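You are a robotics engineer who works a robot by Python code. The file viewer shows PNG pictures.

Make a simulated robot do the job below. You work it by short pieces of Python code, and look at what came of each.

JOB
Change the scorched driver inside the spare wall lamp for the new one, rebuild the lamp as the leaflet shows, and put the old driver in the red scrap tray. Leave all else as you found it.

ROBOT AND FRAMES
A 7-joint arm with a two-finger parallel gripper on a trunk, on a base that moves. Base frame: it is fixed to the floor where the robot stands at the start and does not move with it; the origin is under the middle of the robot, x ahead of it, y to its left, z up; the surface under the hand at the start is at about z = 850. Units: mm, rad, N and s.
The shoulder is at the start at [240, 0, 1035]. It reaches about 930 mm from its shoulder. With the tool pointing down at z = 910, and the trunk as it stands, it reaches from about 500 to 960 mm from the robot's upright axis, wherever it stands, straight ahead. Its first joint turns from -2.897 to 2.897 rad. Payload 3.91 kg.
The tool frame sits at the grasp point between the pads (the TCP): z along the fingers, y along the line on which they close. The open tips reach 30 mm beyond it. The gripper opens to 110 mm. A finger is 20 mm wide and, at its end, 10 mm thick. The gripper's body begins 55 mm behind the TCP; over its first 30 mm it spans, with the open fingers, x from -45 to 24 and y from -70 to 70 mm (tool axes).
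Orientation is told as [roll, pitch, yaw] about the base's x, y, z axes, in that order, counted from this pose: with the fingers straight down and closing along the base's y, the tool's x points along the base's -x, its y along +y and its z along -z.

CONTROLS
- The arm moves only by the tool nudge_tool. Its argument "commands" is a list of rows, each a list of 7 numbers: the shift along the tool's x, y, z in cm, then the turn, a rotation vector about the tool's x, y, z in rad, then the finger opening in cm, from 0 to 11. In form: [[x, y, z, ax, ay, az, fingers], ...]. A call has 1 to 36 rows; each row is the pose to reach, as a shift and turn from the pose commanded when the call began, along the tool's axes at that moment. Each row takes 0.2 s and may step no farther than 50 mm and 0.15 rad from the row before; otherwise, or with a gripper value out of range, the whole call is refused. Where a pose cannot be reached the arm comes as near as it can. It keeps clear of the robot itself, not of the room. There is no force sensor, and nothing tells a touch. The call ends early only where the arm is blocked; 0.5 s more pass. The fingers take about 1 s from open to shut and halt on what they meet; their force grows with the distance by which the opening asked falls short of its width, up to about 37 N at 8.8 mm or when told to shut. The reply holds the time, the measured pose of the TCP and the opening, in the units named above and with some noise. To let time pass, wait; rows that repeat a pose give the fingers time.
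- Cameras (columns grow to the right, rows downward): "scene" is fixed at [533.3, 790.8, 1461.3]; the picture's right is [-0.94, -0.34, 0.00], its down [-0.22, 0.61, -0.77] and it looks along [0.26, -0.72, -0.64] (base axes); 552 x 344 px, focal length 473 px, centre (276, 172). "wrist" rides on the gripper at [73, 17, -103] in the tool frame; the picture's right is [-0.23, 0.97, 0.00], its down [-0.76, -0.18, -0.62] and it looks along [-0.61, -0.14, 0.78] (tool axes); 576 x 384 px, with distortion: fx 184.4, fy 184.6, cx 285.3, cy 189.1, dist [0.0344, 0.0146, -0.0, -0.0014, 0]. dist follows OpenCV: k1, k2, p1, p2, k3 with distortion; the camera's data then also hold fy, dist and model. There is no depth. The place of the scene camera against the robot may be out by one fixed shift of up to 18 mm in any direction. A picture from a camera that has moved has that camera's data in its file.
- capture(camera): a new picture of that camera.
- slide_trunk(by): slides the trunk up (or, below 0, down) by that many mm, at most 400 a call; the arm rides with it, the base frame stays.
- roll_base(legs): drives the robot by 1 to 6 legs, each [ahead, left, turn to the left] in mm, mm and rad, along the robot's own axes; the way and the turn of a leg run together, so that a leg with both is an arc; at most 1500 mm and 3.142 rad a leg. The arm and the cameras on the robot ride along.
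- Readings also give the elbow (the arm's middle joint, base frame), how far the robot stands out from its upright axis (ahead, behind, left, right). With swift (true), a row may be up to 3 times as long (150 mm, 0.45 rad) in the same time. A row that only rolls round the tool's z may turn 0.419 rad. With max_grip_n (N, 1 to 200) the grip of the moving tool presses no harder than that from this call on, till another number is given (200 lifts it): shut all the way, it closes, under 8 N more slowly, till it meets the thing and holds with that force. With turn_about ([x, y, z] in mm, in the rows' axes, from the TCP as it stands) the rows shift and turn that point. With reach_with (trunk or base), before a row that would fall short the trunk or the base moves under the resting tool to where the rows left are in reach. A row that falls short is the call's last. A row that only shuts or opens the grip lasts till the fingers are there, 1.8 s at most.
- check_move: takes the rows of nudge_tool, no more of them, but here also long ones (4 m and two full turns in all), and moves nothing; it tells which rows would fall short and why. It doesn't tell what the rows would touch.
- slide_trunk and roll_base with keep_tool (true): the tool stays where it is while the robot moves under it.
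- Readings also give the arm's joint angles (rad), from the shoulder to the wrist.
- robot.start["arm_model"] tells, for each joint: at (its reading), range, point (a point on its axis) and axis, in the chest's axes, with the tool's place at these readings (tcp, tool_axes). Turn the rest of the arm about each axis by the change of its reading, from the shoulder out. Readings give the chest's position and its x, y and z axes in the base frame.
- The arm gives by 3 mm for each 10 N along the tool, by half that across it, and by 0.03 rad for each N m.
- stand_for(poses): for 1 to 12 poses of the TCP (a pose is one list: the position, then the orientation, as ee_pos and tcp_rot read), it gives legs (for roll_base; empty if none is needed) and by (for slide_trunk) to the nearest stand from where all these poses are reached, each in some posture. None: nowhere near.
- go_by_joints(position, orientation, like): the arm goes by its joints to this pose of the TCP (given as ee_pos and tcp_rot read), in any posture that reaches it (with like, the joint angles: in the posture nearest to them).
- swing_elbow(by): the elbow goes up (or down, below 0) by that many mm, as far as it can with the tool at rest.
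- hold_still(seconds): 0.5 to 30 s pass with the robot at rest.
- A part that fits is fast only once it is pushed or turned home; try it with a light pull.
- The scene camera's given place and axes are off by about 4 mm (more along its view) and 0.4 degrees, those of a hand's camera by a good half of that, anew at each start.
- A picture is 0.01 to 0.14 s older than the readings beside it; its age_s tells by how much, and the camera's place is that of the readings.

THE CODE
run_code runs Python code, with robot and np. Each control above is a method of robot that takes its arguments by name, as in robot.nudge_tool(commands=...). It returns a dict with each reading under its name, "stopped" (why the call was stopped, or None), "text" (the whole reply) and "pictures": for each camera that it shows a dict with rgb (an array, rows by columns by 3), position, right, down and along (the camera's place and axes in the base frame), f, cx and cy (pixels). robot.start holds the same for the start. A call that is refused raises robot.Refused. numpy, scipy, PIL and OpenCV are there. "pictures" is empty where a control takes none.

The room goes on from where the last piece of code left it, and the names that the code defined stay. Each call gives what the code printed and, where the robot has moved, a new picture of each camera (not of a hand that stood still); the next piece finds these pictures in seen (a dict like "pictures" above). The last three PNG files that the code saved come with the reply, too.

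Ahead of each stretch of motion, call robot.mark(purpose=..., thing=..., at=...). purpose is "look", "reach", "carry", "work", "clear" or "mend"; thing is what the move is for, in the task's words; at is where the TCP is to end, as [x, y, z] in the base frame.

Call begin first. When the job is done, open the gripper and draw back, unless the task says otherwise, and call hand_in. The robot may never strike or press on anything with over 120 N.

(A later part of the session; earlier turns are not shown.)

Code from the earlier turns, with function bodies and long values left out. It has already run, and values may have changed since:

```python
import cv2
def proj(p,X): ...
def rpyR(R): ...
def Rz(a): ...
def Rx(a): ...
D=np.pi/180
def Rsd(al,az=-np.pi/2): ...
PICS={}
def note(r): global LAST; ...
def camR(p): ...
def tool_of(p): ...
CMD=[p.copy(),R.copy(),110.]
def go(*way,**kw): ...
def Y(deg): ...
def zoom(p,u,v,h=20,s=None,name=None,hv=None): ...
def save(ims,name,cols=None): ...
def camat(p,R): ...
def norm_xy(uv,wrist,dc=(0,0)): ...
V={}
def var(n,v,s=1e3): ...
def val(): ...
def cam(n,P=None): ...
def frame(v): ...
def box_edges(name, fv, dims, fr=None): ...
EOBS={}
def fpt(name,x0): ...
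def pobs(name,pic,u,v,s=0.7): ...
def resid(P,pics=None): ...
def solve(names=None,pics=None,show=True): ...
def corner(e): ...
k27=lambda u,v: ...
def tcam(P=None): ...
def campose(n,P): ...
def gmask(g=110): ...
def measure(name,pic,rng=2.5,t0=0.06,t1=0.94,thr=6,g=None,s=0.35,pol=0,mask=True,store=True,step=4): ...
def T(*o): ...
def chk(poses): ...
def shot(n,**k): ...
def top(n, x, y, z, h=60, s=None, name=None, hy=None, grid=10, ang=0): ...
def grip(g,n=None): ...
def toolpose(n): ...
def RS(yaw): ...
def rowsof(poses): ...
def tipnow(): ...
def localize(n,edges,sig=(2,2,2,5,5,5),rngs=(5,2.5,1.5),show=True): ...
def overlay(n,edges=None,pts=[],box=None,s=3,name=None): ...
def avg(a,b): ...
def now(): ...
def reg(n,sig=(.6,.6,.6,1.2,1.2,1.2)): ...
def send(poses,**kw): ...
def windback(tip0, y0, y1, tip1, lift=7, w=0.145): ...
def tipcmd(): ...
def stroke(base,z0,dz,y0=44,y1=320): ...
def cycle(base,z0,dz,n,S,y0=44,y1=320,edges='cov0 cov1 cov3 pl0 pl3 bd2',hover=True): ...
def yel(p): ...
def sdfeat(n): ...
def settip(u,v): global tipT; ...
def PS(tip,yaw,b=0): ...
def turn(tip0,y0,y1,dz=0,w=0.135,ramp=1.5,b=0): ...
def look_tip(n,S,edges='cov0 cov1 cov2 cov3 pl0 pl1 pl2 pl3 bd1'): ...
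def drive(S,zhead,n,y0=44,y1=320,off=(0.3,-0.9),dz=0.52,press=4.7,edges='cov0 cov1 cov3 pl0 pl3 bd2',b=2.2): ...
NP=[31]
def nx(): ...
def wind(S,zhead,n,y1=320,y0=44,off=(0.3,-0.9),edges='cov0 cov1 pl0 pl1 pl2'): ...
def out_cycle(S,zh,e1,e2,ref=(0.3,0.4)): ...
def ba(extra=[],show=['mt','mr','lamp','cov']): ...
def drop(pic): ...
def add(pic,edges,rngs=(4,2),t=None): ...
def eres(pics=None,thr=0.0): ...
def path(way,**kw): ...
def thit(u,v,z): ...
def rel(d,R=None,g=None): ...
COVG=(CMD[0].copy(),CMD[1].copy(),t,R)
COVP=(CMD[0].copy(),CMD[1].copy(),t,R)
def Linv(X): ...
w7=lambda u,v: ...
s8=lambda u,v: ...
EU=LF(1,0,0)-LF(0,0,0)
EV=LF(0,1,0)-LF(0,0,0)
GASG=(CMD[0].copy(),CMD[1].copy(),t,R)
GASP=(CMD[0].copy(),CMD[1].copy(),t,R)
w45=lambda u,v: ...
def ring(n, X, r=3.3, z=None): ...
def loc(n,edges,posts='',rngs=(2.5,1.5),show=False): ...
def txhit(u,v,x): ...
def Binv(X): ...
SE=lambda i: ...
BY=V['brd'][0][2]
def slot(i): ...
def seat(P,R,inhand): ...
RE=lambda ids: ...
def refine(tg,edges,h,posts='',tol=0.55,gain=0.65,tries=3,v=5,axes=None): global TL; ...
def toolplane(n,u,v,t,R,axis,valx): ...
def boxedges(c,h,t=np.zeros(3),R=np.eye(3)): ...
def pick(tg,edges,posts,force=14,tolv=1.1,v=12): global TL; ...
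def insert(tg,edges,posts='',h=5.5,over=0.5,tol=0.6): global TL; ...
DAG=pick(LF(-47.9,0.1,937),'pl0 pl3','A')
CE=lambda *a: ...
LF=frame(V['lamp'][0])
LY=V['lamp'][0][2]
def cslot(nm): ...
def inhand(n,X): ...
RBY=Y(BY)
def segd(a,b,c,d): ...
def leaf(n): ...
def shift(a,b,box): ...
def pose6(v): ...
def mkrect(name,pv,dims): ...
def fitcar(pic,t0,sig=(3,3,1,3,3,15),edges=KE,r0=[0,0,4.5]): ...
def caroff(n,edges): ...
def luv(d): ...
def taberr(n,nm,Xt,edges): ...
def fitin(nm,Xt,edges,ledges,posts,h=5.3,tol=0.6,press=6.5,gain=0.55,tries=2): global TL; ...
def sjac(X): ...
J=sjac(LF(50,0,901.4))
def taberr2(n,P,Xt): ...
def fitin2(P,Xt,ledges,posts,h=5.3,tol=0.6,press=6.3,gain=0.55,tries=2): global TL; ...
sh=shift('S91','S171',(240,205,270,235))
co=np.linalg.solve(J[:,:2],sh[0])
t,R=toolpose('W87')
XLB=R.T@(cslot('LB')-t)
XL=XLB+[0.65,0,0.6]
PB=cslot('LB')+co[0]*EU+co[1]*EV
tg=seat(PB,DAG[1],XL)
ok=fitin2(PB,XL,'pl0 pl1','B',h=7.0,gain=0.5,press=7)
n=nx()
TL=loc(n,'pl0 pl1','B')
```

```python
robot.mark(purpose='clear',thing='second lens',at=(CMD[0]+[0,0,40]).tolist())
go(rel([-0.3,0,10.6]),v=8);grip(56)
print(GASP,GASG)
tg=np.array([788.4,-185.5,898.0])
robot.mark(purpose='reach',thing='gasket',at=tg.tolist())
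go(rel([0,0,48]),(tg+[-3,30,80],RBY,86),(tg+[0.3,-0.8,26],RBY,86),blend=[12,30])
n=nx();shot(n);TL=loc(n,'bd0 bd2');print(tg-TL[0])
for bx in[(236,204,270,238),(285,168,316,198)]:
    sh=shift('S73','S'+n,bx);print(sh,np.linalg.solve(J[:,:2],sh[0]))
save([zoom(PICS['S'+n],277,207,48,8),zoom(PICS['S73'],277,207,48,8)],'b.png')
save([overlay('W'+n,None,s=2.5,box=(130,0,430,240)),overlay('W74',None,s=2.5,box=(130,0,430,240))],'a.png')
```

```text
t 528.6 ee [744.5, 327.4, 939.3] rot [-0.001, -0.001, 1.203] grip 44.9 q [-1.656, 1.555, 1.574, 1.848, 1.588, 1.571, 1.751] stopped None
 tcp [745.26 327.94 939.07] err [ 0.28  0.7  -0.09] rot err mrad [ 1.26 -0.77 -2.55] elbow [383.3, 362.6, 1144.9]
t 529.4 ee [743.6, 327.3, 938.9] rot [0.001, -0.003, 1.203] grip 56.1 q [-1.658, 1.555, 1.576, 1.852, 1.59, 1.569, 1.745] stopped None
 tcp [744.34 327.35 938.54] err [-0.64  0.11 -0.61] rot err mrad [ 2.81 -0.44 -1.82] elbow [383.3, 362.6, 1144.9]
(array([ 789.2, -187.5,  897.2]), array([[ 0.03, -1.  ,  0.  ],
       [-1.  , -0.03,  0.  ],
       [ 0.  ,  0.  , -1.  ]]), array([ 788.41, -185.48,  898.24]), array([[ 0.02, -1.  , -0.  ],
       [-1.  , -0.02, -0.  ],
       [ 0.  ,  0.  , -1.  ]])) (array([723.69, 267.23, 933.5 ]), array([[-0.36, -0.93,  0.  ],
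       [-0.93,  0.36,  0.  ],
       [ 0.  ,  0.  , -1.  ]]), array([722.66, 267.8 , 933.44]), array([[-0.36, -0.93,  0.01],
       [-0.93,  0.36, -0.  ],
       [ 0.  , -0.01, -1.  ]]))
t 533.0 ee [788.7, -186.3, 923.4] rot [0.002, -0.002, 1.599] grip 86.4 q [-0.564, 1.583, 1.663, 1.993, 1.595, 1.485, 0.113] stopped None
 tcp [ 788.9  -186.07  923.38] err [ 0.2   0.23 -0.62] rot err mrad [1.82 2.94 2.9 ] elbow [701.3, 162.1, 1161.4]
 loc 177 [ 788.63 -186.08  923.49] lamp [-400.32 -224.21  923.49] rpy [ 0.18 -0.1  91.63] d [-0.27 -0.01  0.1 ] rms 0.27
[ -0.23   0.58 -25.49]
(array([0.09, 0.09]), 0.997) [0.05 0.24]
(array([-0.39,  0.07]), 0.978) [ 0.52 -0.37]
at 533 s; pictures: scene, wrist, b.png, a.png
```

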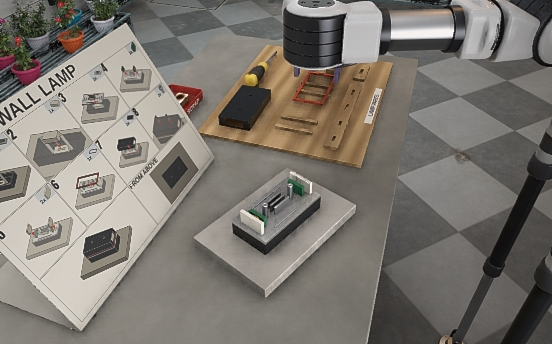

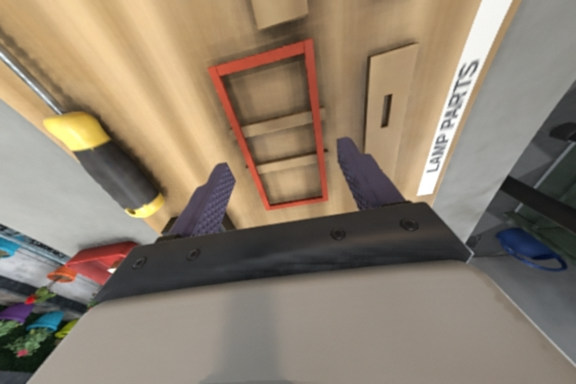

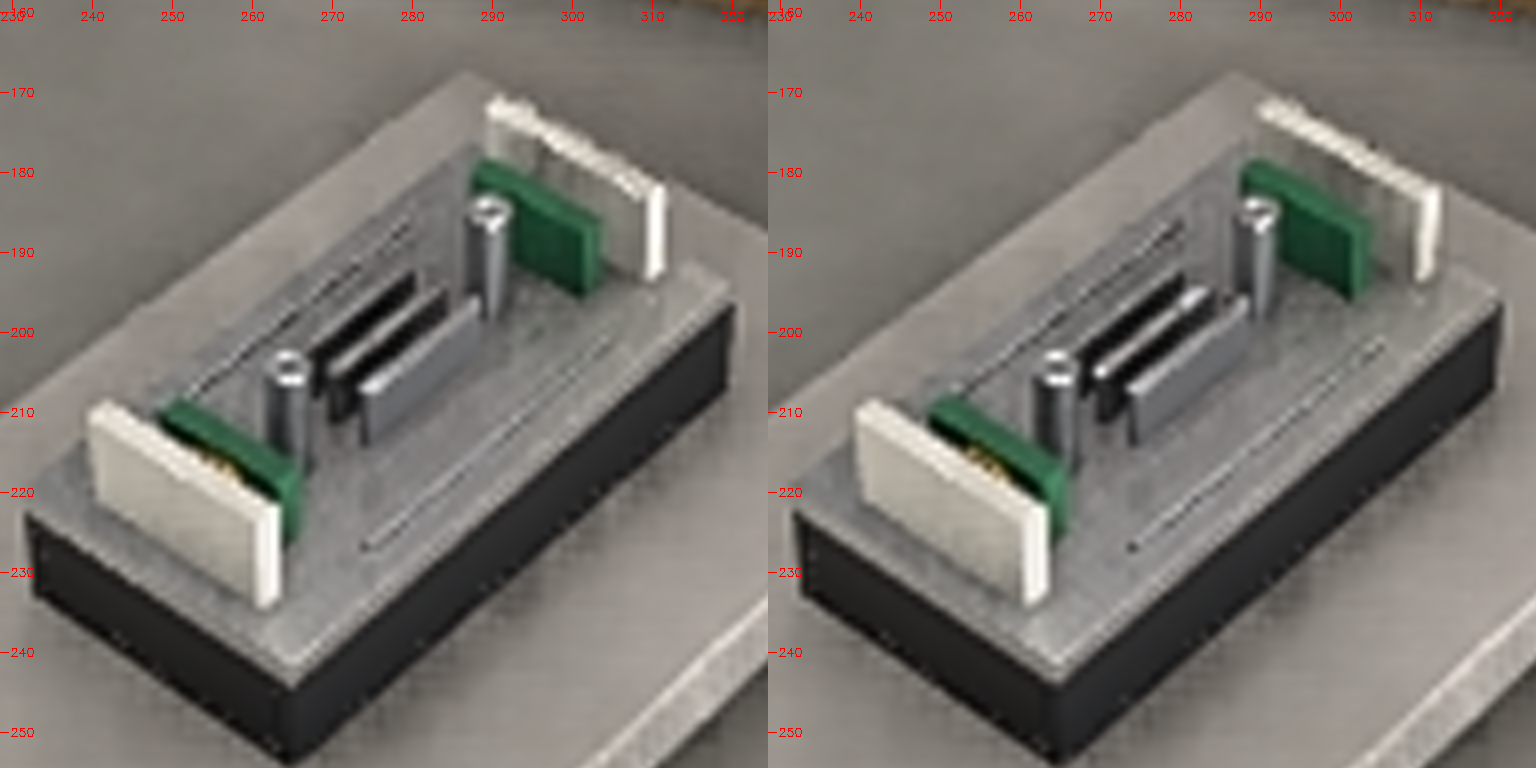

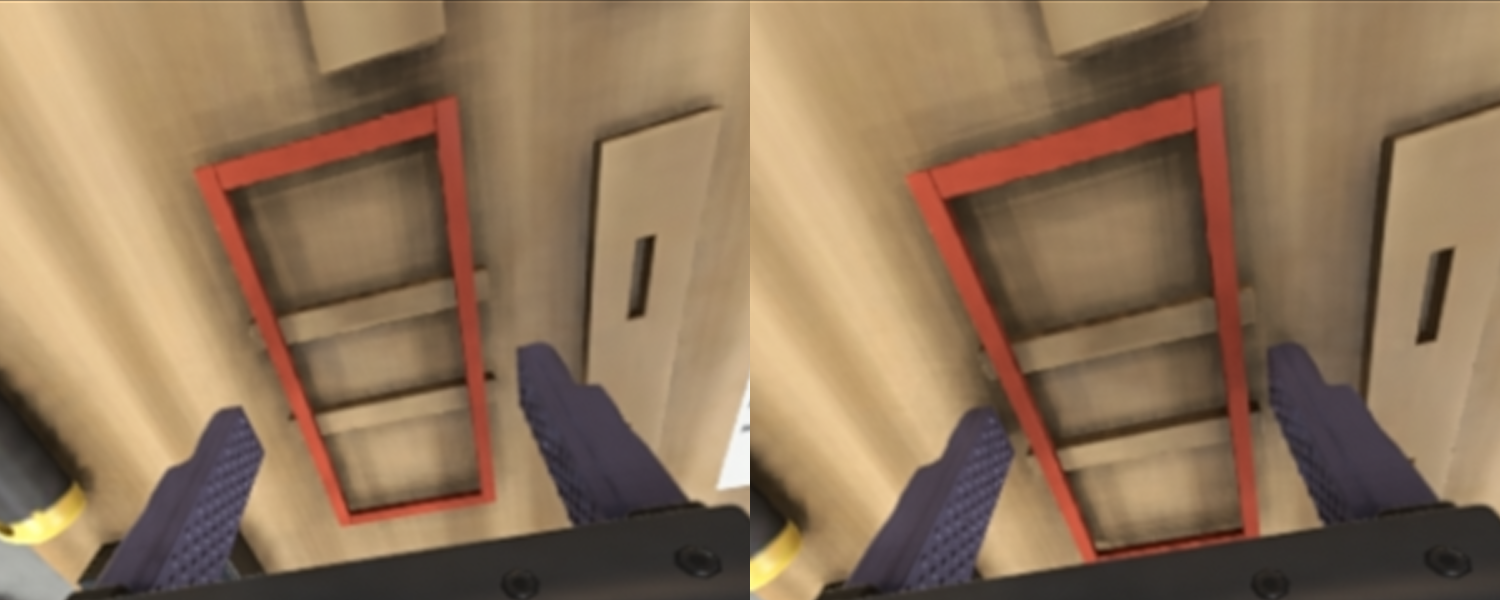

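```python
GASG2=pick(tg,'bd0 bd2','',force=14,tolv=1.3);n1=GASG2[-1]
for p in range(67,75):
    if 'W%d'%p in PICS: print(p,toolpose('W%d'%p)[0],PICS['W%d'%p].get('g'))
tg=GASG[2].copy()
robot.mark(purpose='carry',thing='gasket onto the carrier',at=tg.tolist())
go(rel([0,0,8]),rel([0,0,85]),(tg+[0,-25,55],DAG[1],0),(tg+[0.6,-1.0,29],DAG[1],0),blend=[0,35,15])
n=nx();shot(n);TL=loc(n,'pl0 pl1 pl3',posts='AB');print(luv(tg-TL[0]))
save([overlay('W'+n,None,s=4,box=(170,20,370,240))],'a.png')
save([zoom(PICS['S'+n],277,200,55,8)],'b.png')
```

```text
t 534.2 ee [788.1, -184.8, 897.5] rot [0.0, -0.002, 1.599] grip 86.4 q [-0.564, 1.553, 1.71, 1.986, 1.644, 1.45, 0.115] stopped None
 tcp [ 788.79 -185.5   898.4 ] err [ 0.09  0.45 -0.11] rot err mrad [1.2  0.88 2.51] elbow [704.1, 161.2, 1146.9]
 loc 178 [ 788.6  -185.5   897.97] lamp [-399.79 -223.98  897.97] rpy [ 0.07 -0.06 91.62] d [-0.19 -0.   -0.44] rms 0.36
  left (tool) [-0.01  0.2  -0.03]
t 536.1 ee [788.0, -184.9, 897.5] rot [0.0, -0.002, 1.599] grip 72.3 q [-0.564, 1.553, 1.71, 1.986, 1.644, 1.45, 0.115] stopped None
 tcp [ 788.7  -185.61  898.4 ] err [ 0.    0.34 -0.12] rot err mrad [1.1  0.77 2.48] elbow [704.1, 161.2, 1146.9]
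 loc 179 [ 788.58 -185.61  897.99] lamp [-399.9  -224.    897.99] rpy [ 0.06 -0.07 91.62] d [-0.12 -0.   -0.4 ] rms 0.37
67 [913.55 -43.59 892.48] 87.8
68 [721.   269.41 982.32] 87.8
69 [720.83 267.77 932.46] 87.8
70 [722.66 267.8  933.44] 72.3
71 [723.9  268.21 943.55] 72.3
72 [723.48 268.32 973.4 ] 72.3
73 [ 788.43 -185.6   898.19] 72.4
74 [ 788.74 -185.    897.28] 86.4
t 540.4 ee [723.0, 267.3, 961.6] rot [0.0, -0.002, 1.204] grip 72.3 q [-1.684, 1.578, 1.555, 2.047, 1.559, 1.581, 1.576] stopped None
 tcp [723.88 266.87 961.4 ] err [ 0.62  0.07 -1.04] rot err mrad [ 1.39  0.28 -1.2 ] elbow [373.0, 360.4, 1162.9]
 loc 180 [723.33 266.9  961.39] lamp [ -0.73  -1.09 961.39] rpy [ 0.02 -0.03 68.94] d [-0.55  0.03 -0.01] rms 0.3
[  0.6    0.94 -27.96]
at 540 s; pictures: scene, wrist, a.png, b.png
```

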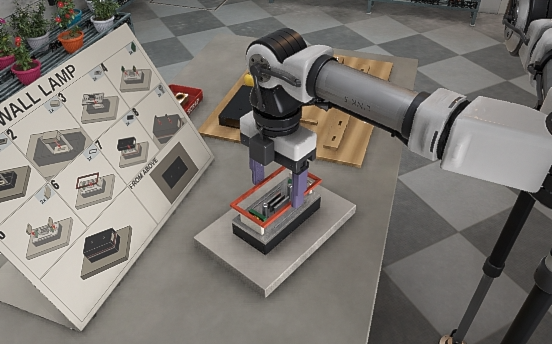

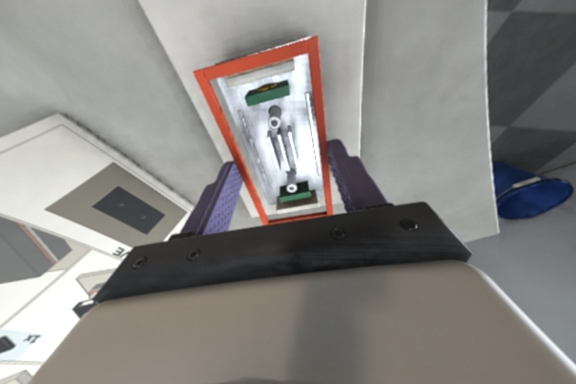

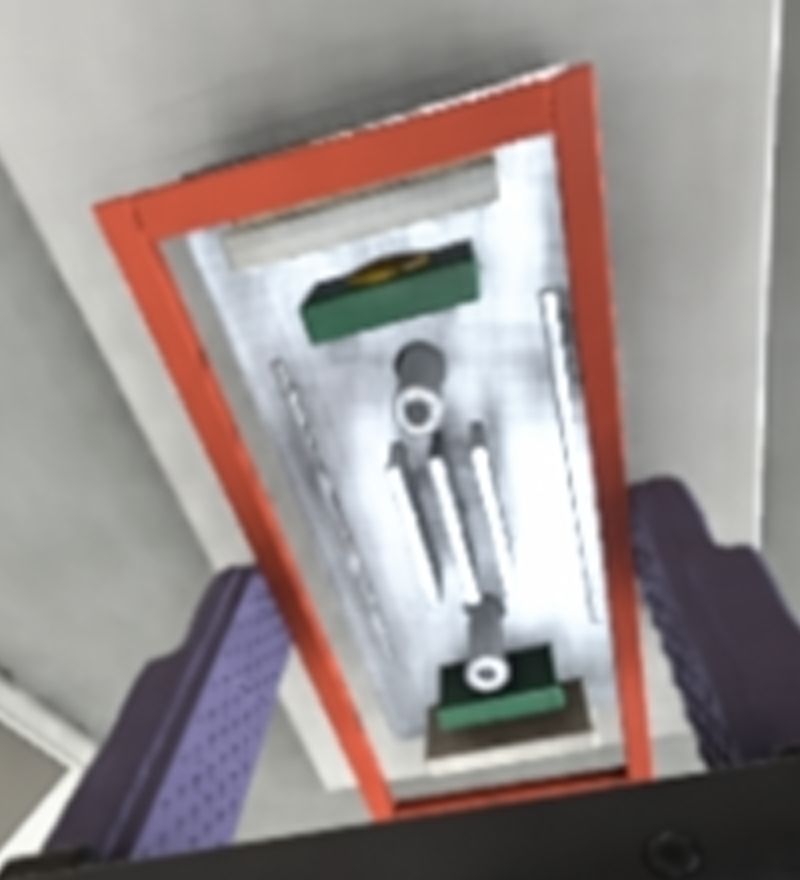

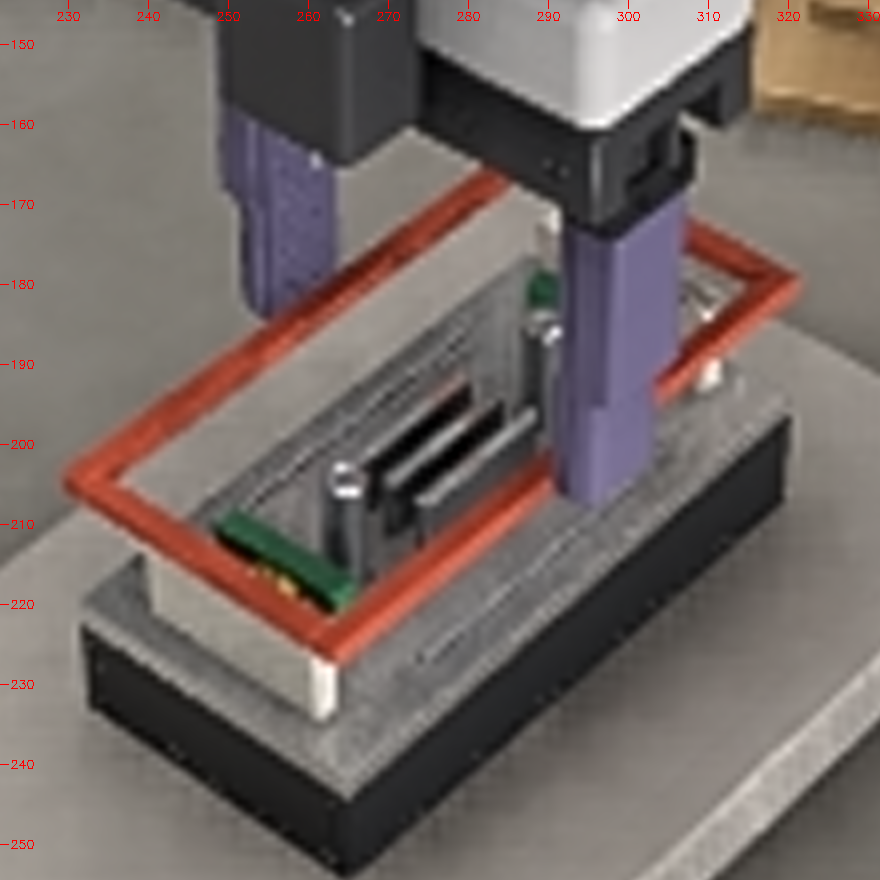

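```python
mkrect('go','cq',lambda P:(-70.85,70.85,-35.92,35.92,0))
mkrect('gi','cq',lambda P:(-65.3,65.3,-30.3,30.3,0))
GE=['go0','go2','go3','gi2','gi3','gi0','gi1']
for p,z in[('W68',907.4),('W69',907.4),('W70',907.4),('W71',917.5),('W72',947.4),('W180',935.2)]:
    t,R=toolpose(p);x0=[722.2,267.7,z] if p in('W68','W69','W70') else [t[0]-0.4,t[1],z]
    v,res=fitcar(p,x0,edges=['go0','go2','go3','gi3','gi2'],r0=[0,0,0])
print(res)
print('in hand shift',shift('W71','W180',(190,62,225,95)),shift('W71','W180',(298,30,328,62)))
save([overlay('W180',GE,s=4,box=(170,20,370,240))],'a.png')
```

```text
W68 carrier lamp [ -0.36   0.37 907.71] rot [-0.23  0.04  0.07] in hand [ 0.82 -1.13 74.62] rms 0.2
W69 carrier lamp [ -0.3    0.2  907.44] rot [-0.53  0.49 -1.71] in hand [-0.58 -1.2  25.03] rms 0.26
W70 carrier lamp [  0.21  -0.47 907.17] rot [-0.46  0.59 -2.71] in hand [-0.39 -0.17 26.27] rms 0.29
W71 carrier lamp [  1.24  -1.44 917.15] rot [-0.09  0.43 -0.95] in hand [-0.55 -0.16 26.4 ] rms 0.28
W72 carrier lamp [  1.07  -0.87 947.2 ] rot [-0.24  0.38 -2.17] in hand [-0.45 -0.04 26.2 ] rms 0.17
W180 carrier lamp [ -0.14  -1.18 935.4 ] rot [-0.47  0.41 -7.19] in hand [-0.57 -0.1  26.  ] rms 0.27
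[('go0', (36, -0.06, 0.08)), ('go2', (31, 0.12, 0.1)), ('go3', (36, -0.2, 0.43)), ('gi3', (31, -0.39, 0.18)), ('gi2', (47, -0.22, 0.18))]
in hand shift (array([-0.21, -0.02]), 0.915) (array([0.14, 0.53]), 0.97)
at 540 s; pictures: a.png
```

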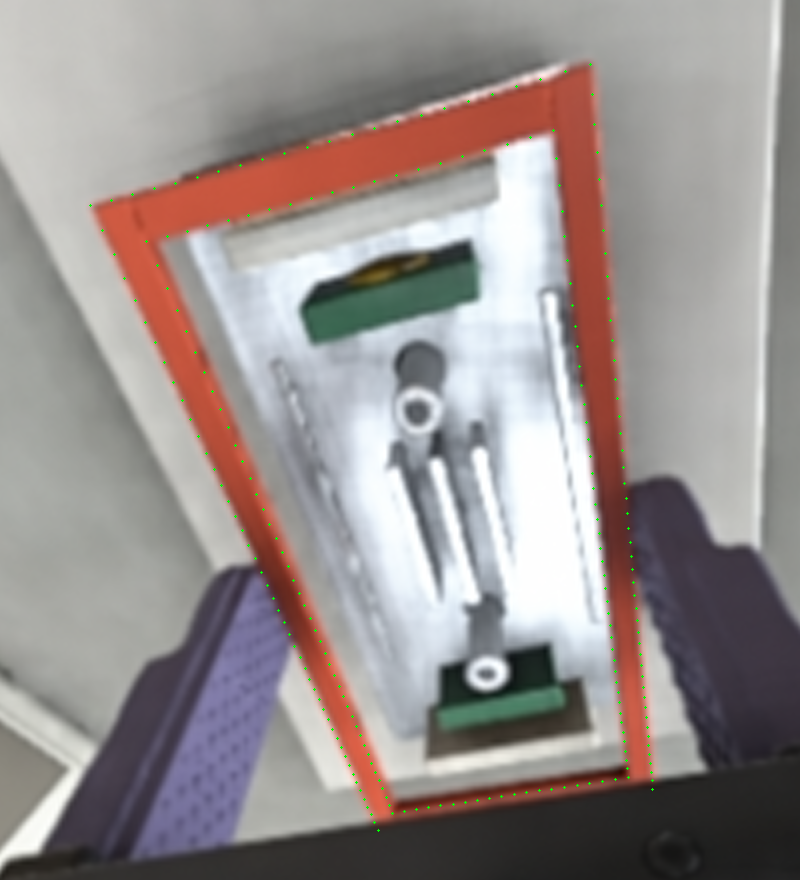

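```python
RG=Rz(0.007)@DAG[1]
d=0.15*EU+0.8*EV
go(rel(d+[0,0,-1],RG),rel(d+[0,0,-9],RG),rel(d+[0,0,-23],RG),v=4,blend=0)
n=nx();shot(n);TL=loc(n,'pl0 pl1 pl3',posts='AB')
v,res=fitcar('W'+n,[TL[0][0],TL[0][1],TL[0][2]-26.1],edges=['go0','go2','go3','gi3','gi2'],r0=[0,0,0])
save([overlay('W'+n,None,s=4,box=(170,20,370,240)),zoom(PICS['S'+n],277,205,55,8)],'a.png')
```

```text
t 542.3 ee [721.6, 268.2, 939.0] rot [0.003, 0.0, 1.213] grip 72.3 q [-1.688, 1.552, 1.602, 2.047, 1.602, 1.553, 1.567] stopped None
 tcp [722.09 267.98 939.07] err [-0.48  0.75 -0.36] rot err mrad [1.44 2.22 2.37] elbow [372.5, 361.8, 1153.2]
 loc 181 [722.17 267.5  939.23] lamp [ -0.58   0.21 939.23] rpy [ 0.12 -0.02 69.55] d [ 0.09 -0.47  0.16] rms 0.17
W181 carrier lamp [ -0.04   0.14 913.18] rot [-0.5   0.35  3.13] in hand [-0.53 -0.13 26.05] rms 0.27
at 542 s; pictures: scene, wrist, a.png
```

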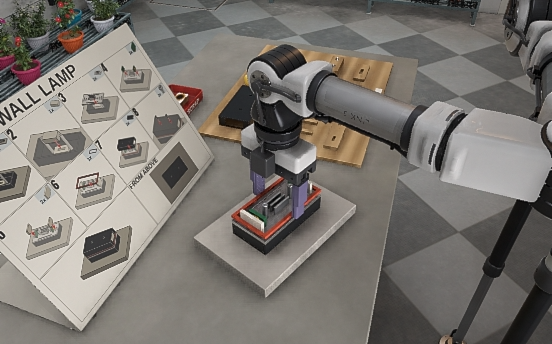

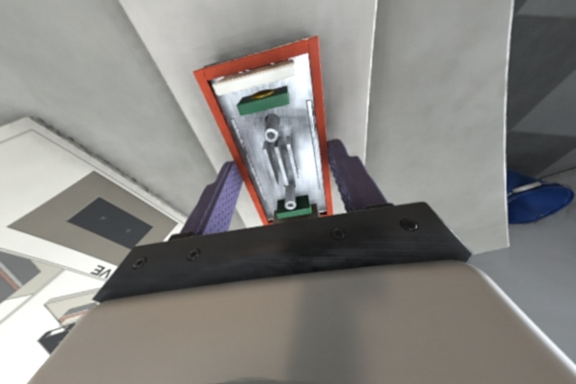

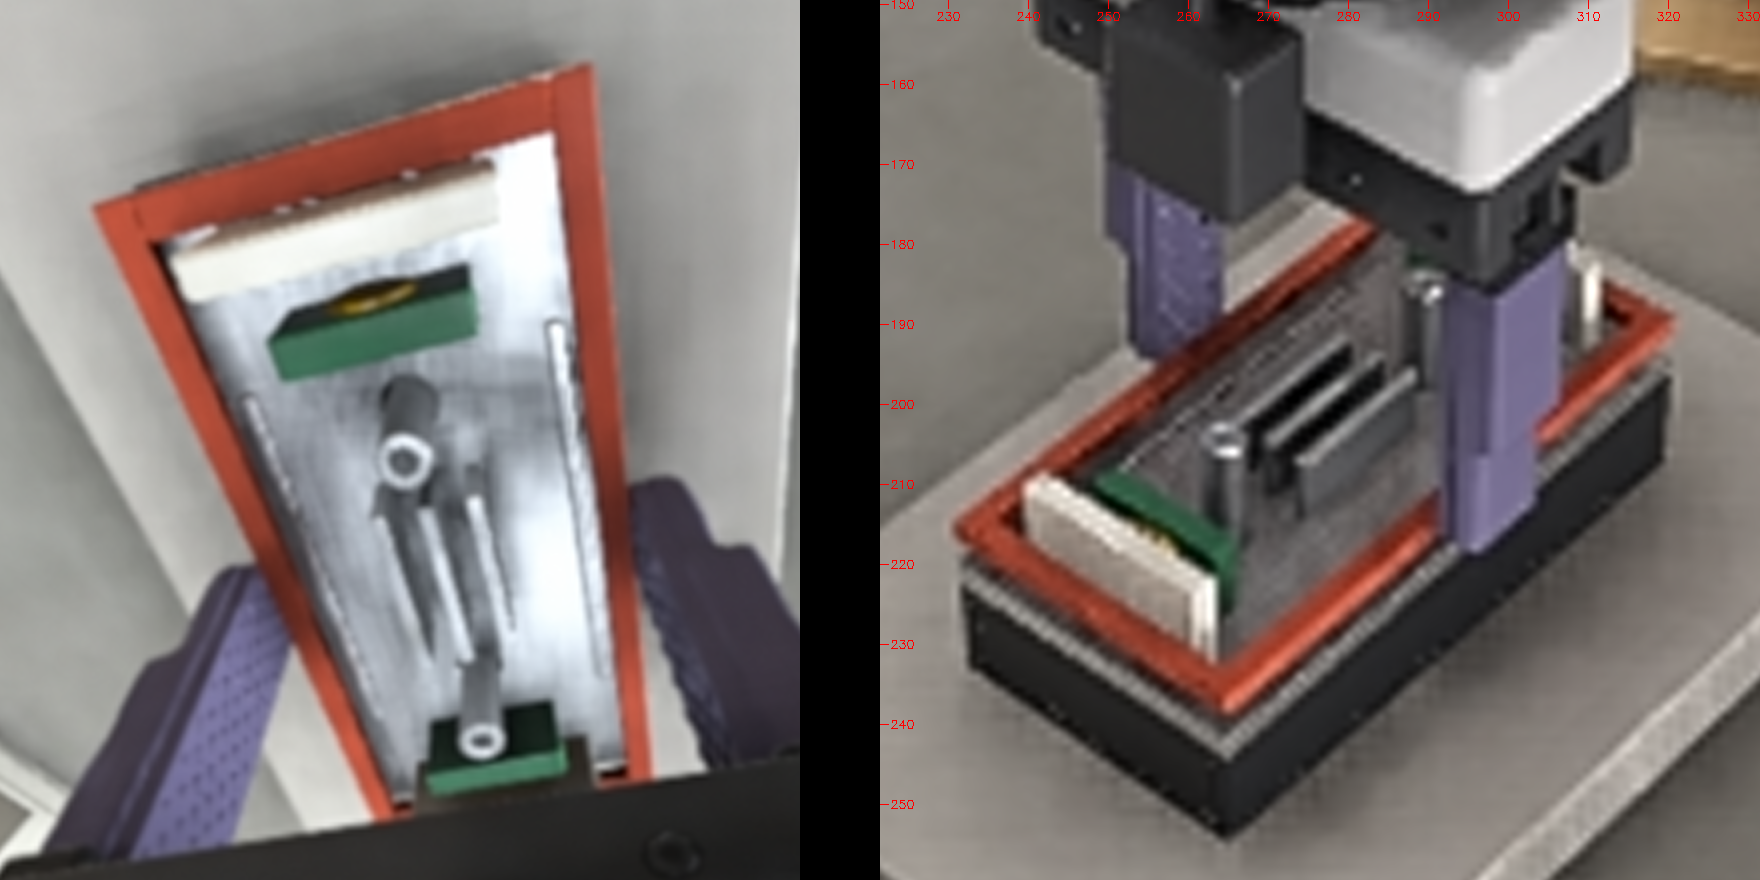

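```python
go(rel([0,-0.1,-7.6]),v=2.8)
n=nx();shot(n);TL=loc(n,'pl0 pl1 pl3',posts='AB')
v,res=fitcar('W'+n,[TL[0][0],TL[0][1],TL[0][2]-26.1],edges=['go0','go2','go3','gi3','gi2'],r0=[0,0,0])
save([zoom(PICS['S'+n],277,207,48,8),zoom(PICS['S70'],277,207,48,8)],'b.png')
```

```text
t 543.8 ee [720.9, 268.6, 932.8] rot [0.001, 0.0, 1.213] grip 72.3 q [-1.689, 1.527, 1.607, 2.047, 1.628, 1.559, 1.569] stopped None
 tcp [722.03 268.07 932.42] err [-0.54  0.94  0.58] rot err mrad [0.31 0.26 1.73] elbow [371.9, 362.1, 1145.0]
 loc 182 [722.03 267.74 932.96] lamp [ -0.41   0.43 932.96] rpy [-0.02  0.   69.51] d [-0.01 -0.33  0.54] rms 0.18
W182 carrier lamp [  0.21   0.31 907.03] rot [-0.56  0.3   3.53] in hand [-0.62 -0.11 25.93] rms 0.23
at 544 s; pictures: scene, wrist, b.png
```

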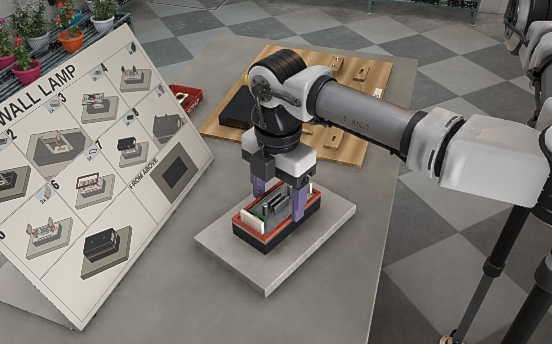

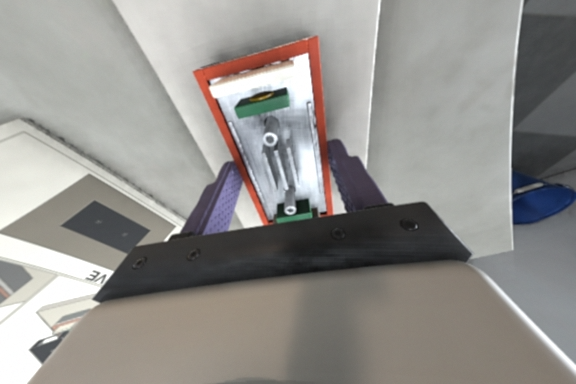

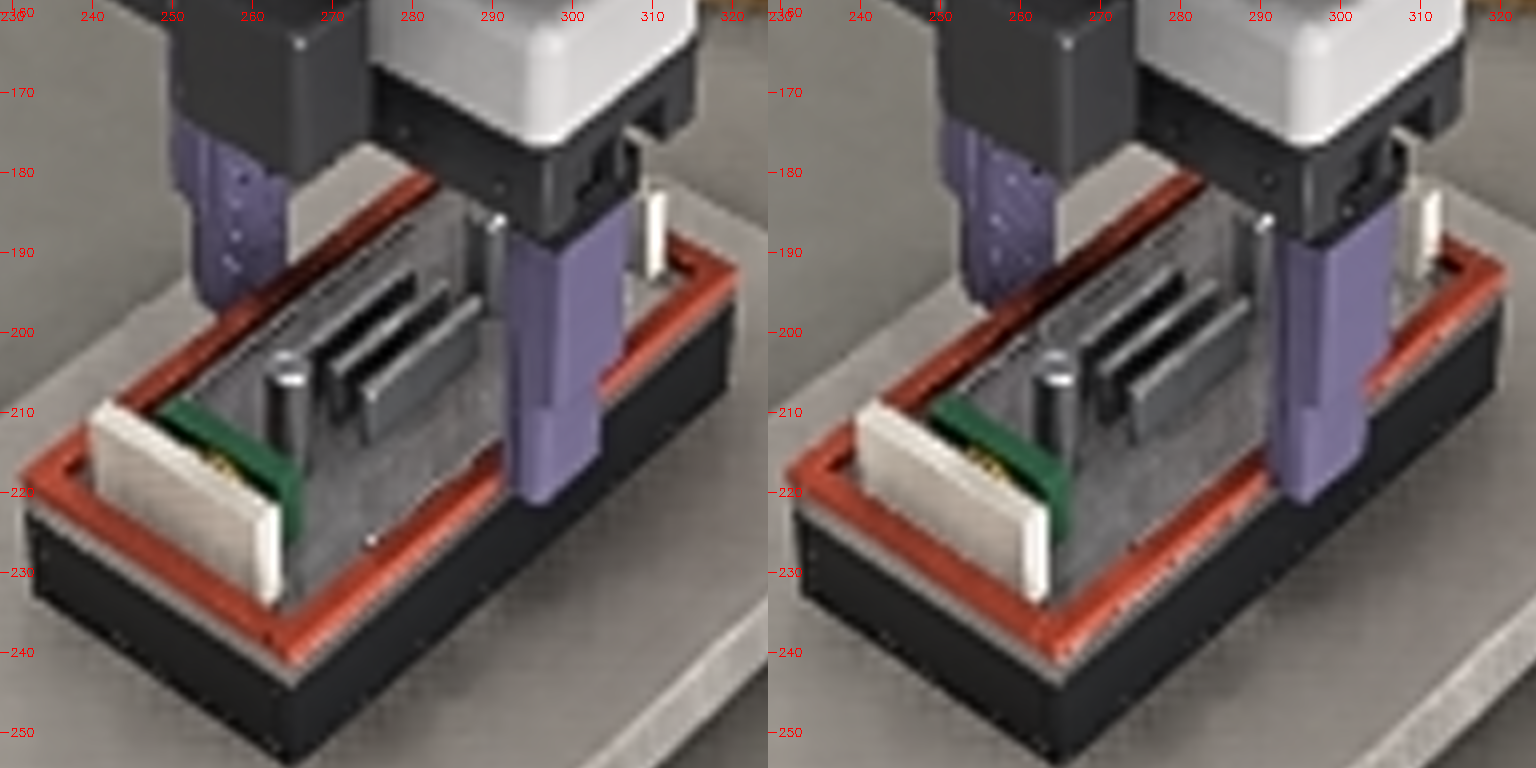

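```python
robot.mark(purpose='clear',thing='gasket',at=(CMD[0]+[0,0,40]).tolist())
grip(87)
go(rel([0,0,38]),v=20)
n=nx();shot(n);nG=n;loc(n,'pl0 pl1 pl3',posts='AB');fitcar('W'+n,[722.4,268,907.4],edges=['go0','go2','go3','gi3','gi2'],r0=[0,0,0])
print(COVP,COVG)
for p in range(60,68):
    if 'W%d'%p in PICS: print(p,toolpose('W%d'%p)[0],PICS['W%d'%p].get('g'))
tg=np.array([912.7,-43.75,894.7])
robot.mark(purpose='reach',thing='cover',at=tg.tolist())
go(rel([0,-10,15]),(np.array([870,-25,975.]),RBY,88),(tg+[0.3,-0.5,26],RBY,88),blend=[8,35])
n=nx();shot(n);TL=loc(n,'bd0 bd1');print(tg-TL[0])
save([overlay('W'+nG,None,s=3,box=(170,20,370,240)),overlay('W'+n,['bd0','bd1'],s=2.5,box=(100,0,430,240))],'a.png')
save([zoom(PICS['S'+n],277,207,48,8),zoom(PICS['S67'],277,207,48,8)],'b.png')
```

```text
t 544.3 ee [722.9, 266.4, 932.0] rot [0.001, 0.0, 1.213] grip 87.6 q [-1.689, 1.527, 1.609, 2.047, 1.628, 1.557, 1.569] stopped None
 tcp [722.68 266.56 932.17] err [ 0.11 -0.57  0.33] rot err mrad [0.5  0.54 2.09] elbow [371.9, 362.1, 1145.0]
t 545.5 ee [723.7, 268.8, 968.8] rot [0.001, 0.0, 1.213] grip 87.6 q [-1.686, 1.574, 1.538, 2.047, 1.553, 1.599, 1.567] stopped None
 tcp [723.5  268.18 968.84] err [ 0.93  1.05 -1.  ] rot err mrad [0.92 0.62 1.69] elbow [375.0, 363.3, 1165.1]
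 loc 183 [723.31 267.51 969.42] lamp [ -0.17  -0.85 969.42] rpy [ 0.03 -0.06 69.51] d [-0.19 -0.67  0.58] rms 0.27
W183 carrier lamp [  0.2    0.48 907.46] rot [-0.21  0.04  3.7 ] in hand [-0.31  1.29 61.96] rms 0.2
(array([912. , -45. , 892.7]), array([[ 0.03, -1.  ,  0.  ],
       [-1.  , -0.03,  0.  ],
       [ 0.  ,  0.  , -1.  ]]), array([912.73, -43.75, 894.94]), array([[ 0.03, -1.  , -0.  ],
       [-1.  , -0.03, -0.  ],
       [ 0.  ,  0.  , -1.  ]])) (array([723.24, 267.64, 944.  ]), array([[-0.36, -0.93,  0.  ],
       [-0.93,  0.36,  0.  ],
       [ 0.  ,  0.  , -1.  ]]), array([723.07, 268.63, 943.56]), array([[-0.36, -0.93, -0.  ],
       [-0.93,  0.36,  0.  ],
       [ 0.  ,  0.  , -1.  ]]))
60 [721.55 268.47 983.67] 98.4
61 [723.25 268.56 943.31] 89.3
62 [723.07 268.63 943.56] 72.5
63 [724.5  267.61 956.59] 72.5
64 [722.4  269.95 990.92] 72.5
65 [911.78 -44.8  903.99] 72.5
66 [912.73 -43.75 894.94] 72.5
67 [913.55 -43.59 892.48] 87.8
t 548.2 ee [912.7, -43.5, 923.3] rot [-0.001, 0.0, 1.596] grip 87.6 q [-0.756, 1.571, 1.635, 1.674, 1.58, 1.504, 0.628] stopped None
 tcp [912.93 -42.95 922.96] err [-0.07  1.3   2.26] rot err mrad [-0.14 -1.53 -0.35] elbow [668.5, 220.4, 1153.5]
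 loc 184 [912.91 -42.81 923.1 ] lamp [-222.05 -288.97  923.1 ] rpy [-0.08 -0.   91.43] d [-0.02  0.14  0.15] rms 0.1
[ -0.21  -0.94 -28.4 ]
at 548 s; pictures: scene, wrist, a.png, b.png
```

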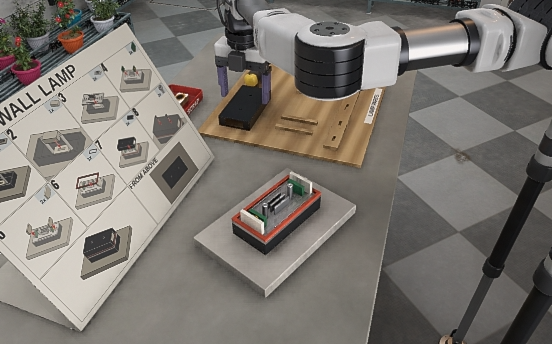

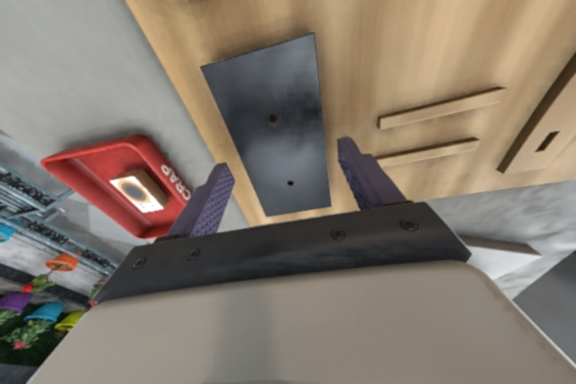

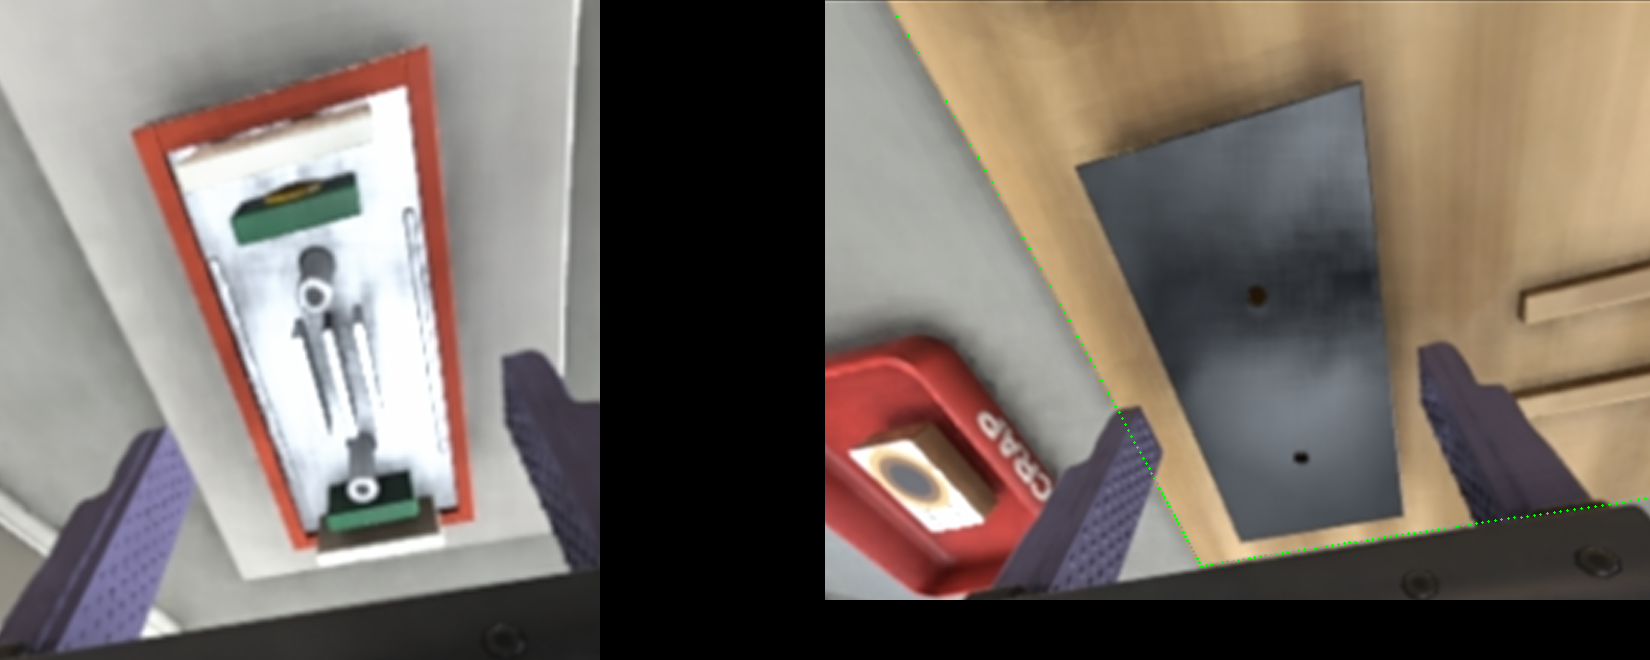

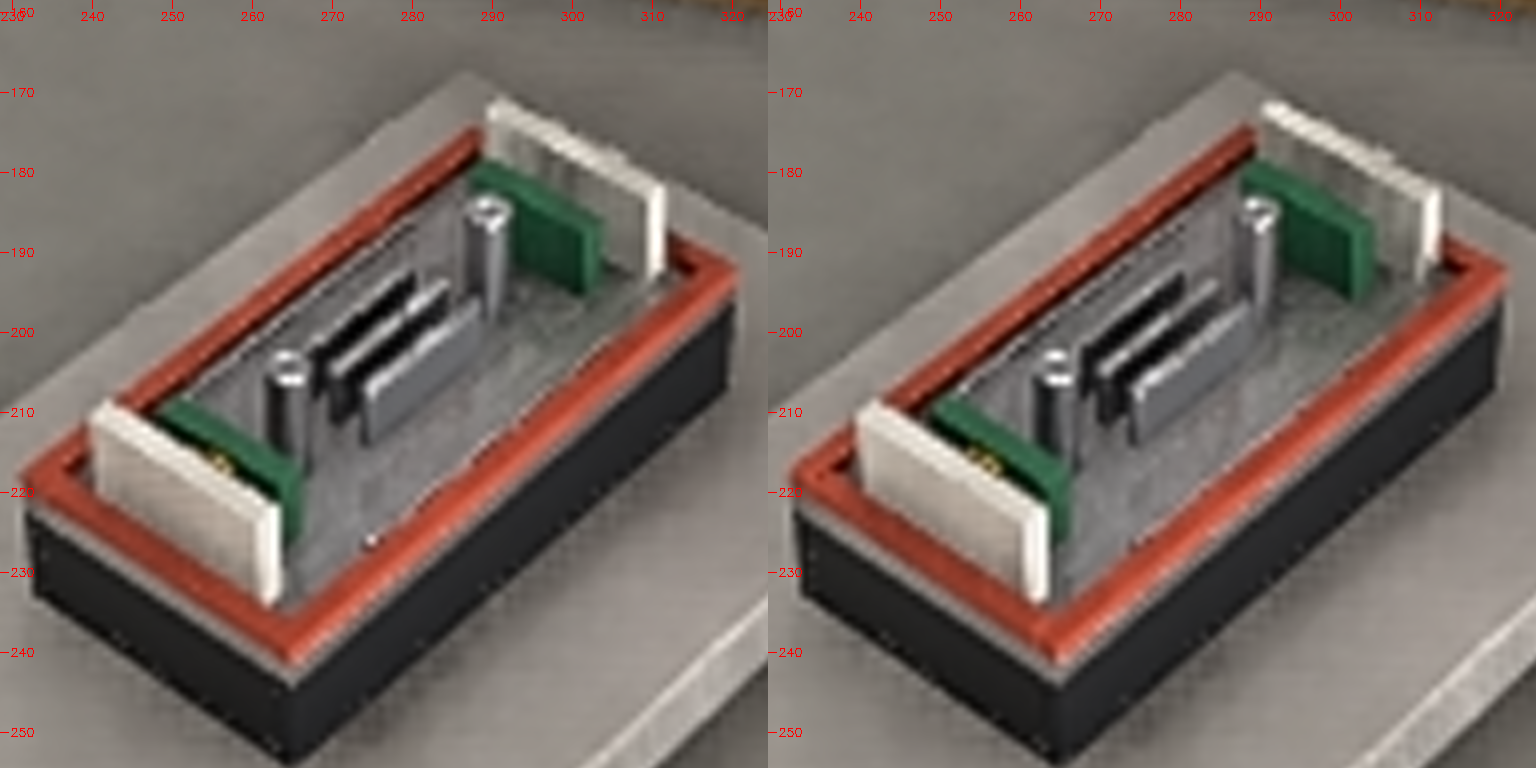

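```python
COVG2=pick(tg,'bd0 bd1','',force=25,tolv=1.3);n1=COVG2[-1]
tg=COVG[2].copy()
robot.mark(purpose='carry',thing='cover onto the lamp',at=tg.tolist())
go(rel([0,0,8]),rel([-10,0,85]),(tg+[12,-25,48],DAG[1],0),(tg+[0.3,-1.0,26],DAG[1],0),blend=[0,35,15])
n=nx();shot(n);TL=loc(n,'pl0 pl1 pl3');print(luv(tg-TL[0]))
mkrect('vo','cq',lambda P:(-71.34,71.34,-36.21,36.21,0))
for p,z in[('W60',931.3),('W61',931.3),('W62',931.3),('W63',944.3),('W'+n,TL[0][2]-12.3)]:
    t,R=toolpose(p);x0=[722.57,267.97,z] if p in('W60','W61','W62') else [t[0]-0.5,t[1]-0.6,z]
    v,res=fitcar(p,x0,edges=['vo0','vo2','vo3'],r0=[0,0,0],sig=(3,3,0.7,3,3,15))
print(res)
save([overlay('W'+n,['vo0','vo2','vo3'],s=3,box=(160,10,370,240)),zoom(PICS['S'+n],277,200,55,6)],'a.png')
```

```text
t 549.5 ee [911.2, -45.2, 892.0] rot [-0.003, 0.0, 1.596] grip 87.6 q [-0.749, 1.534, 1.679, 1.665, 1.62, 1.466, 0.627] stopped None
 tcp [912.57 -44.28 892.78] err [-0.43  0.53  0.48] rot err mrad [ 0.19 -2.53 -0.9 ] elbow [666.8, 217.7, 1140.3]
 loc 185 [913.12 -44.17 893.27] lamp [-223.25 -289.66  893.27] rpy [-0.15 -0.01 91.42] d [0.55 0.11 0.5 ] rms 0.12
  left (tool) [-0.43  0.4  -1.43]
t 550.7 ee [911.1, -45.3, 892.0] rot [-0.003, 0.0, 1.596] grip 72.7 q [-0.749, 1.534, 1.679, 1.665, 1.62, 1.466, 0.627] stopped None
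 tcp [912.52 -44.37 892.79] err [-0.48  0.44  0.49] rot err mrad [ 0.32 -2.4  -1.05] elbow [666.8, 217.7, 1140.3]
 loc 186 [913.04 -44.23 893.31] lamp [-223.33 -289.6   893.31] rpy [-0.14 -0.02 91.4 ] d [0.52 0.14 0.52] rms 0.1
t 553.7 ee [722.9, 270.1, 968.8] rot [-0.003, 0.0, 1.206] grip 72.6 q [-1.689, 1.595, 1.539, 2.042, 1.534, 1.583, 1.583] stopped None
 tcp [723.66 270.74 968.12] err [ 0.29  3.1  -1.44] rot err mrad [-0.56 -3.12  2.39] elbow [372.9, 362.8, 1163.3]
 loc 187 [722.95 270.51 967.39] lamp [  2.51   0.56 967.39] rpy [-0.16  0.01 69.18] d [-0.71 -0.22 -0.73] rms 0.92
[ -1.71  -0.79 -23.83]
W60 carrier lamp [  1.05  -0.07 931.08] rot [-0.38  0.27 -3.93] in hand [-1.14 -1.39 52.58] rms 0.21
W61 carrier lamp [  0.79  -0.03 931.35] rot [-0.19  0.05 -0.55] in hand [-0.01  0.34 11.97] rms 0.17
W62 carrier lamp [  0.8   -0.21 931.56] rot [-0.49  0.08 -0.71] in hand [-0.02 -0.03 12.  ] rms 0.19
W63 carrier lamp [ -0.33  -1.89 944.59] rot [-0.52  0.08 -0.01] in hand [ 0.66 -0.01 12.  ] rms 0.21
W187 carrier lamp [  1.16   0.33 956.93] rot [-1.88 -0.01  1.51] in hand [ 1.34 -0.19 10.46] rms 0.56
[('vo0', (33, 0.12, 0.12)), ('vo2', (29, 0.04, 0.2)), ('vo3', (36, -0.15, 0.39))]
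at 554 s; pictures: scene, wrist, a.png
```

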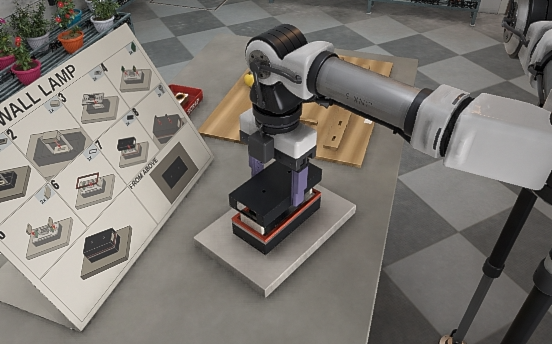

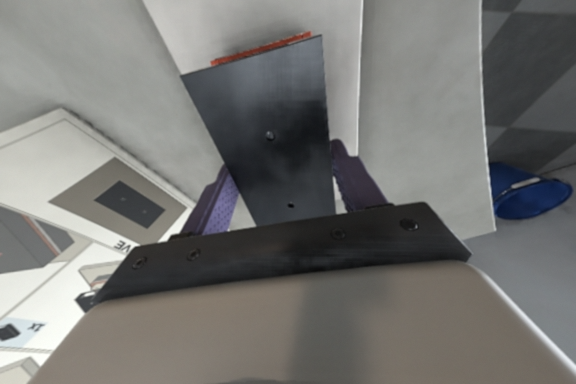

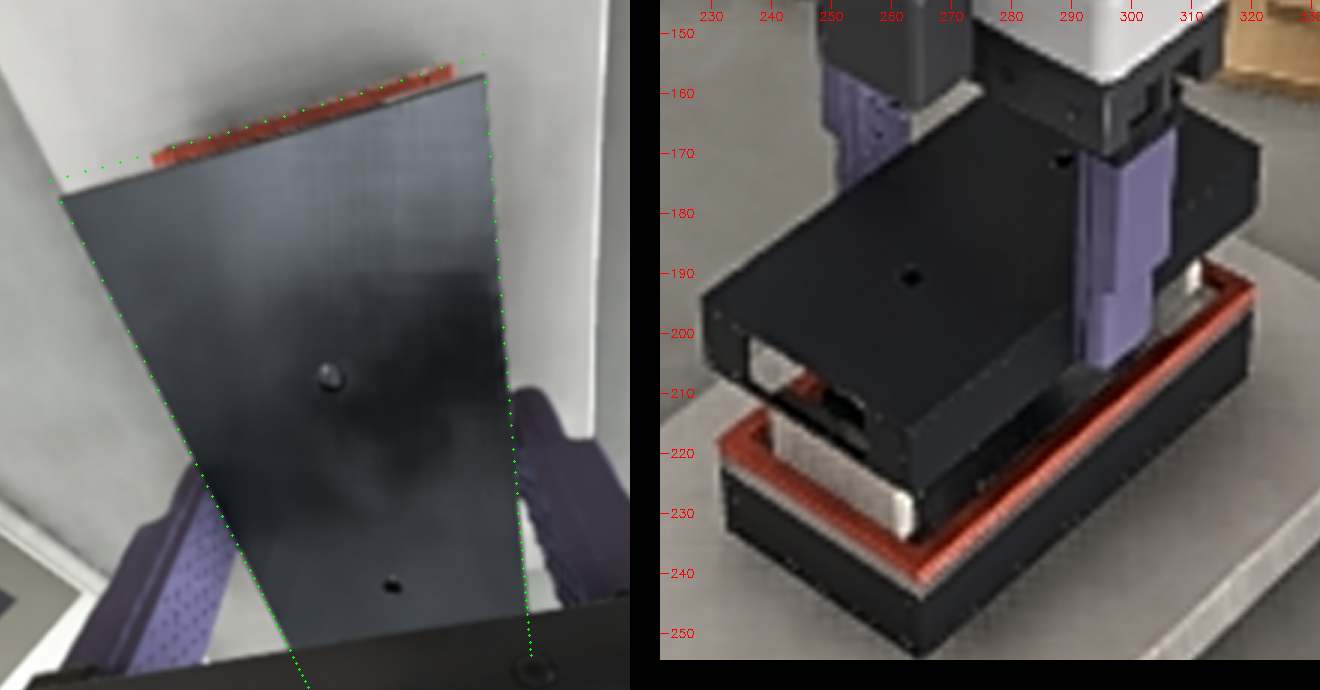

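```python
def covmask(pic,Xc,R):
    # polygon of the cover (top and skirt) in the picture
    c=cam(pic);pts=[]
    for a in(-1,1):
        for b in(-1,1):
            for dz in(0,-24):
                pts.append(Xc+R@np.array([a*73,b*38,dz]))
    dense=[]
    for p in pts:
        for q in pts: dense+= [p+(q-p)*s for s in np.linspace(0,1,6)]
    uv=proj(c,np.array(dense));m=np.zeros(c['rgb'].shape[:2],np.uint8);cv2.fillConvexPoly(m,cv2.convexHull(uv.astype(np.int32)),1)
    return cv2.dilate(m,np.ones((5,5),np.uint8))
_gm=gmask
def loc_cov(n,edges='pl0 pl1 pl3'):
    global gmask
    t,R=toolpose('W'+n);m=covmask('W'+n,t+R@CIH,Rz(rpyR(R)[2]))
    gmask=lambda g:np.maximum(_gm(g),m)
    try:
        for k in list(EOBS):
            if k[1]=='W'+n: EOBS.pop(k)
        V['dW'+n][0][:]=0
        return loc(n,edges)
    finally: gmask=_gm
t,R=toolpose('W186')
v,res=fitcar('W186',[912.6,-43.8,882.3],edges=['vo0','vo2','vo3'],r0=[0,0,(BY-LY)*D*1000],sig=(3,3,0.7,3,3,15));print(res)
CIH=R.T@(v[:3]-t);print(CIH)
TL=loc_cov('187')
t,R=toolpose('W187');v,res=fitcar('W187',t+R@CIH,edges=['vo0','vo2','vo3'],r0=[0,0,0],sig=(2,2,0.5,3,3,15));print(res)
def holes(pic,z,cen):
    return [top(pic,*(LF(s*30.9,0.4,0)[:2]),z,h=8,hy=8,s=24,ang=69.02,grid=2) for s in(-1,1)]
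save(holes('W61',931.3,0)+holes('W187',v[2],0),'b.png')
save([overlay('W187',['vo0','vo2','vo3','pl0','pl1','pl3'],s=2.5,box=(110,0,400,240))],'a.png')
```

```text
W186 carrier lamp [-222.16 -289.52  882.71] rot [ -0.44  -0.01 389.36] in hand [-1.11 -0.34 10.6 ] rms 0.25
[('vo0', (31, 0.02, 0.09)), ('vo2', (29, -0.04, 0.4)), ('vo3', (44, -0.12, 0.41))]
[-1.11 -0.34 10.6 ]
 loc 187 [723.67 270.73 968.13] lamp [  2.97  -0.04 968.13] rpy [-0.18 -0.03 69.13] d [ 0.01 -0.    0.  ] rms 0.13
W187 carrier lamp [  4.07  -0.34 957.81] rot [-1.19  0.34 -1.62] in hand [-1.09 -0.28 10.31] rms 0.3
[('vo0', (31, 0.05, 0.21)), ('vo2', (29, 0.01, 0.24)), ('vo3', (42, -0.27, 0.5))]
at 554 s; pictures: b.png, a.png
```

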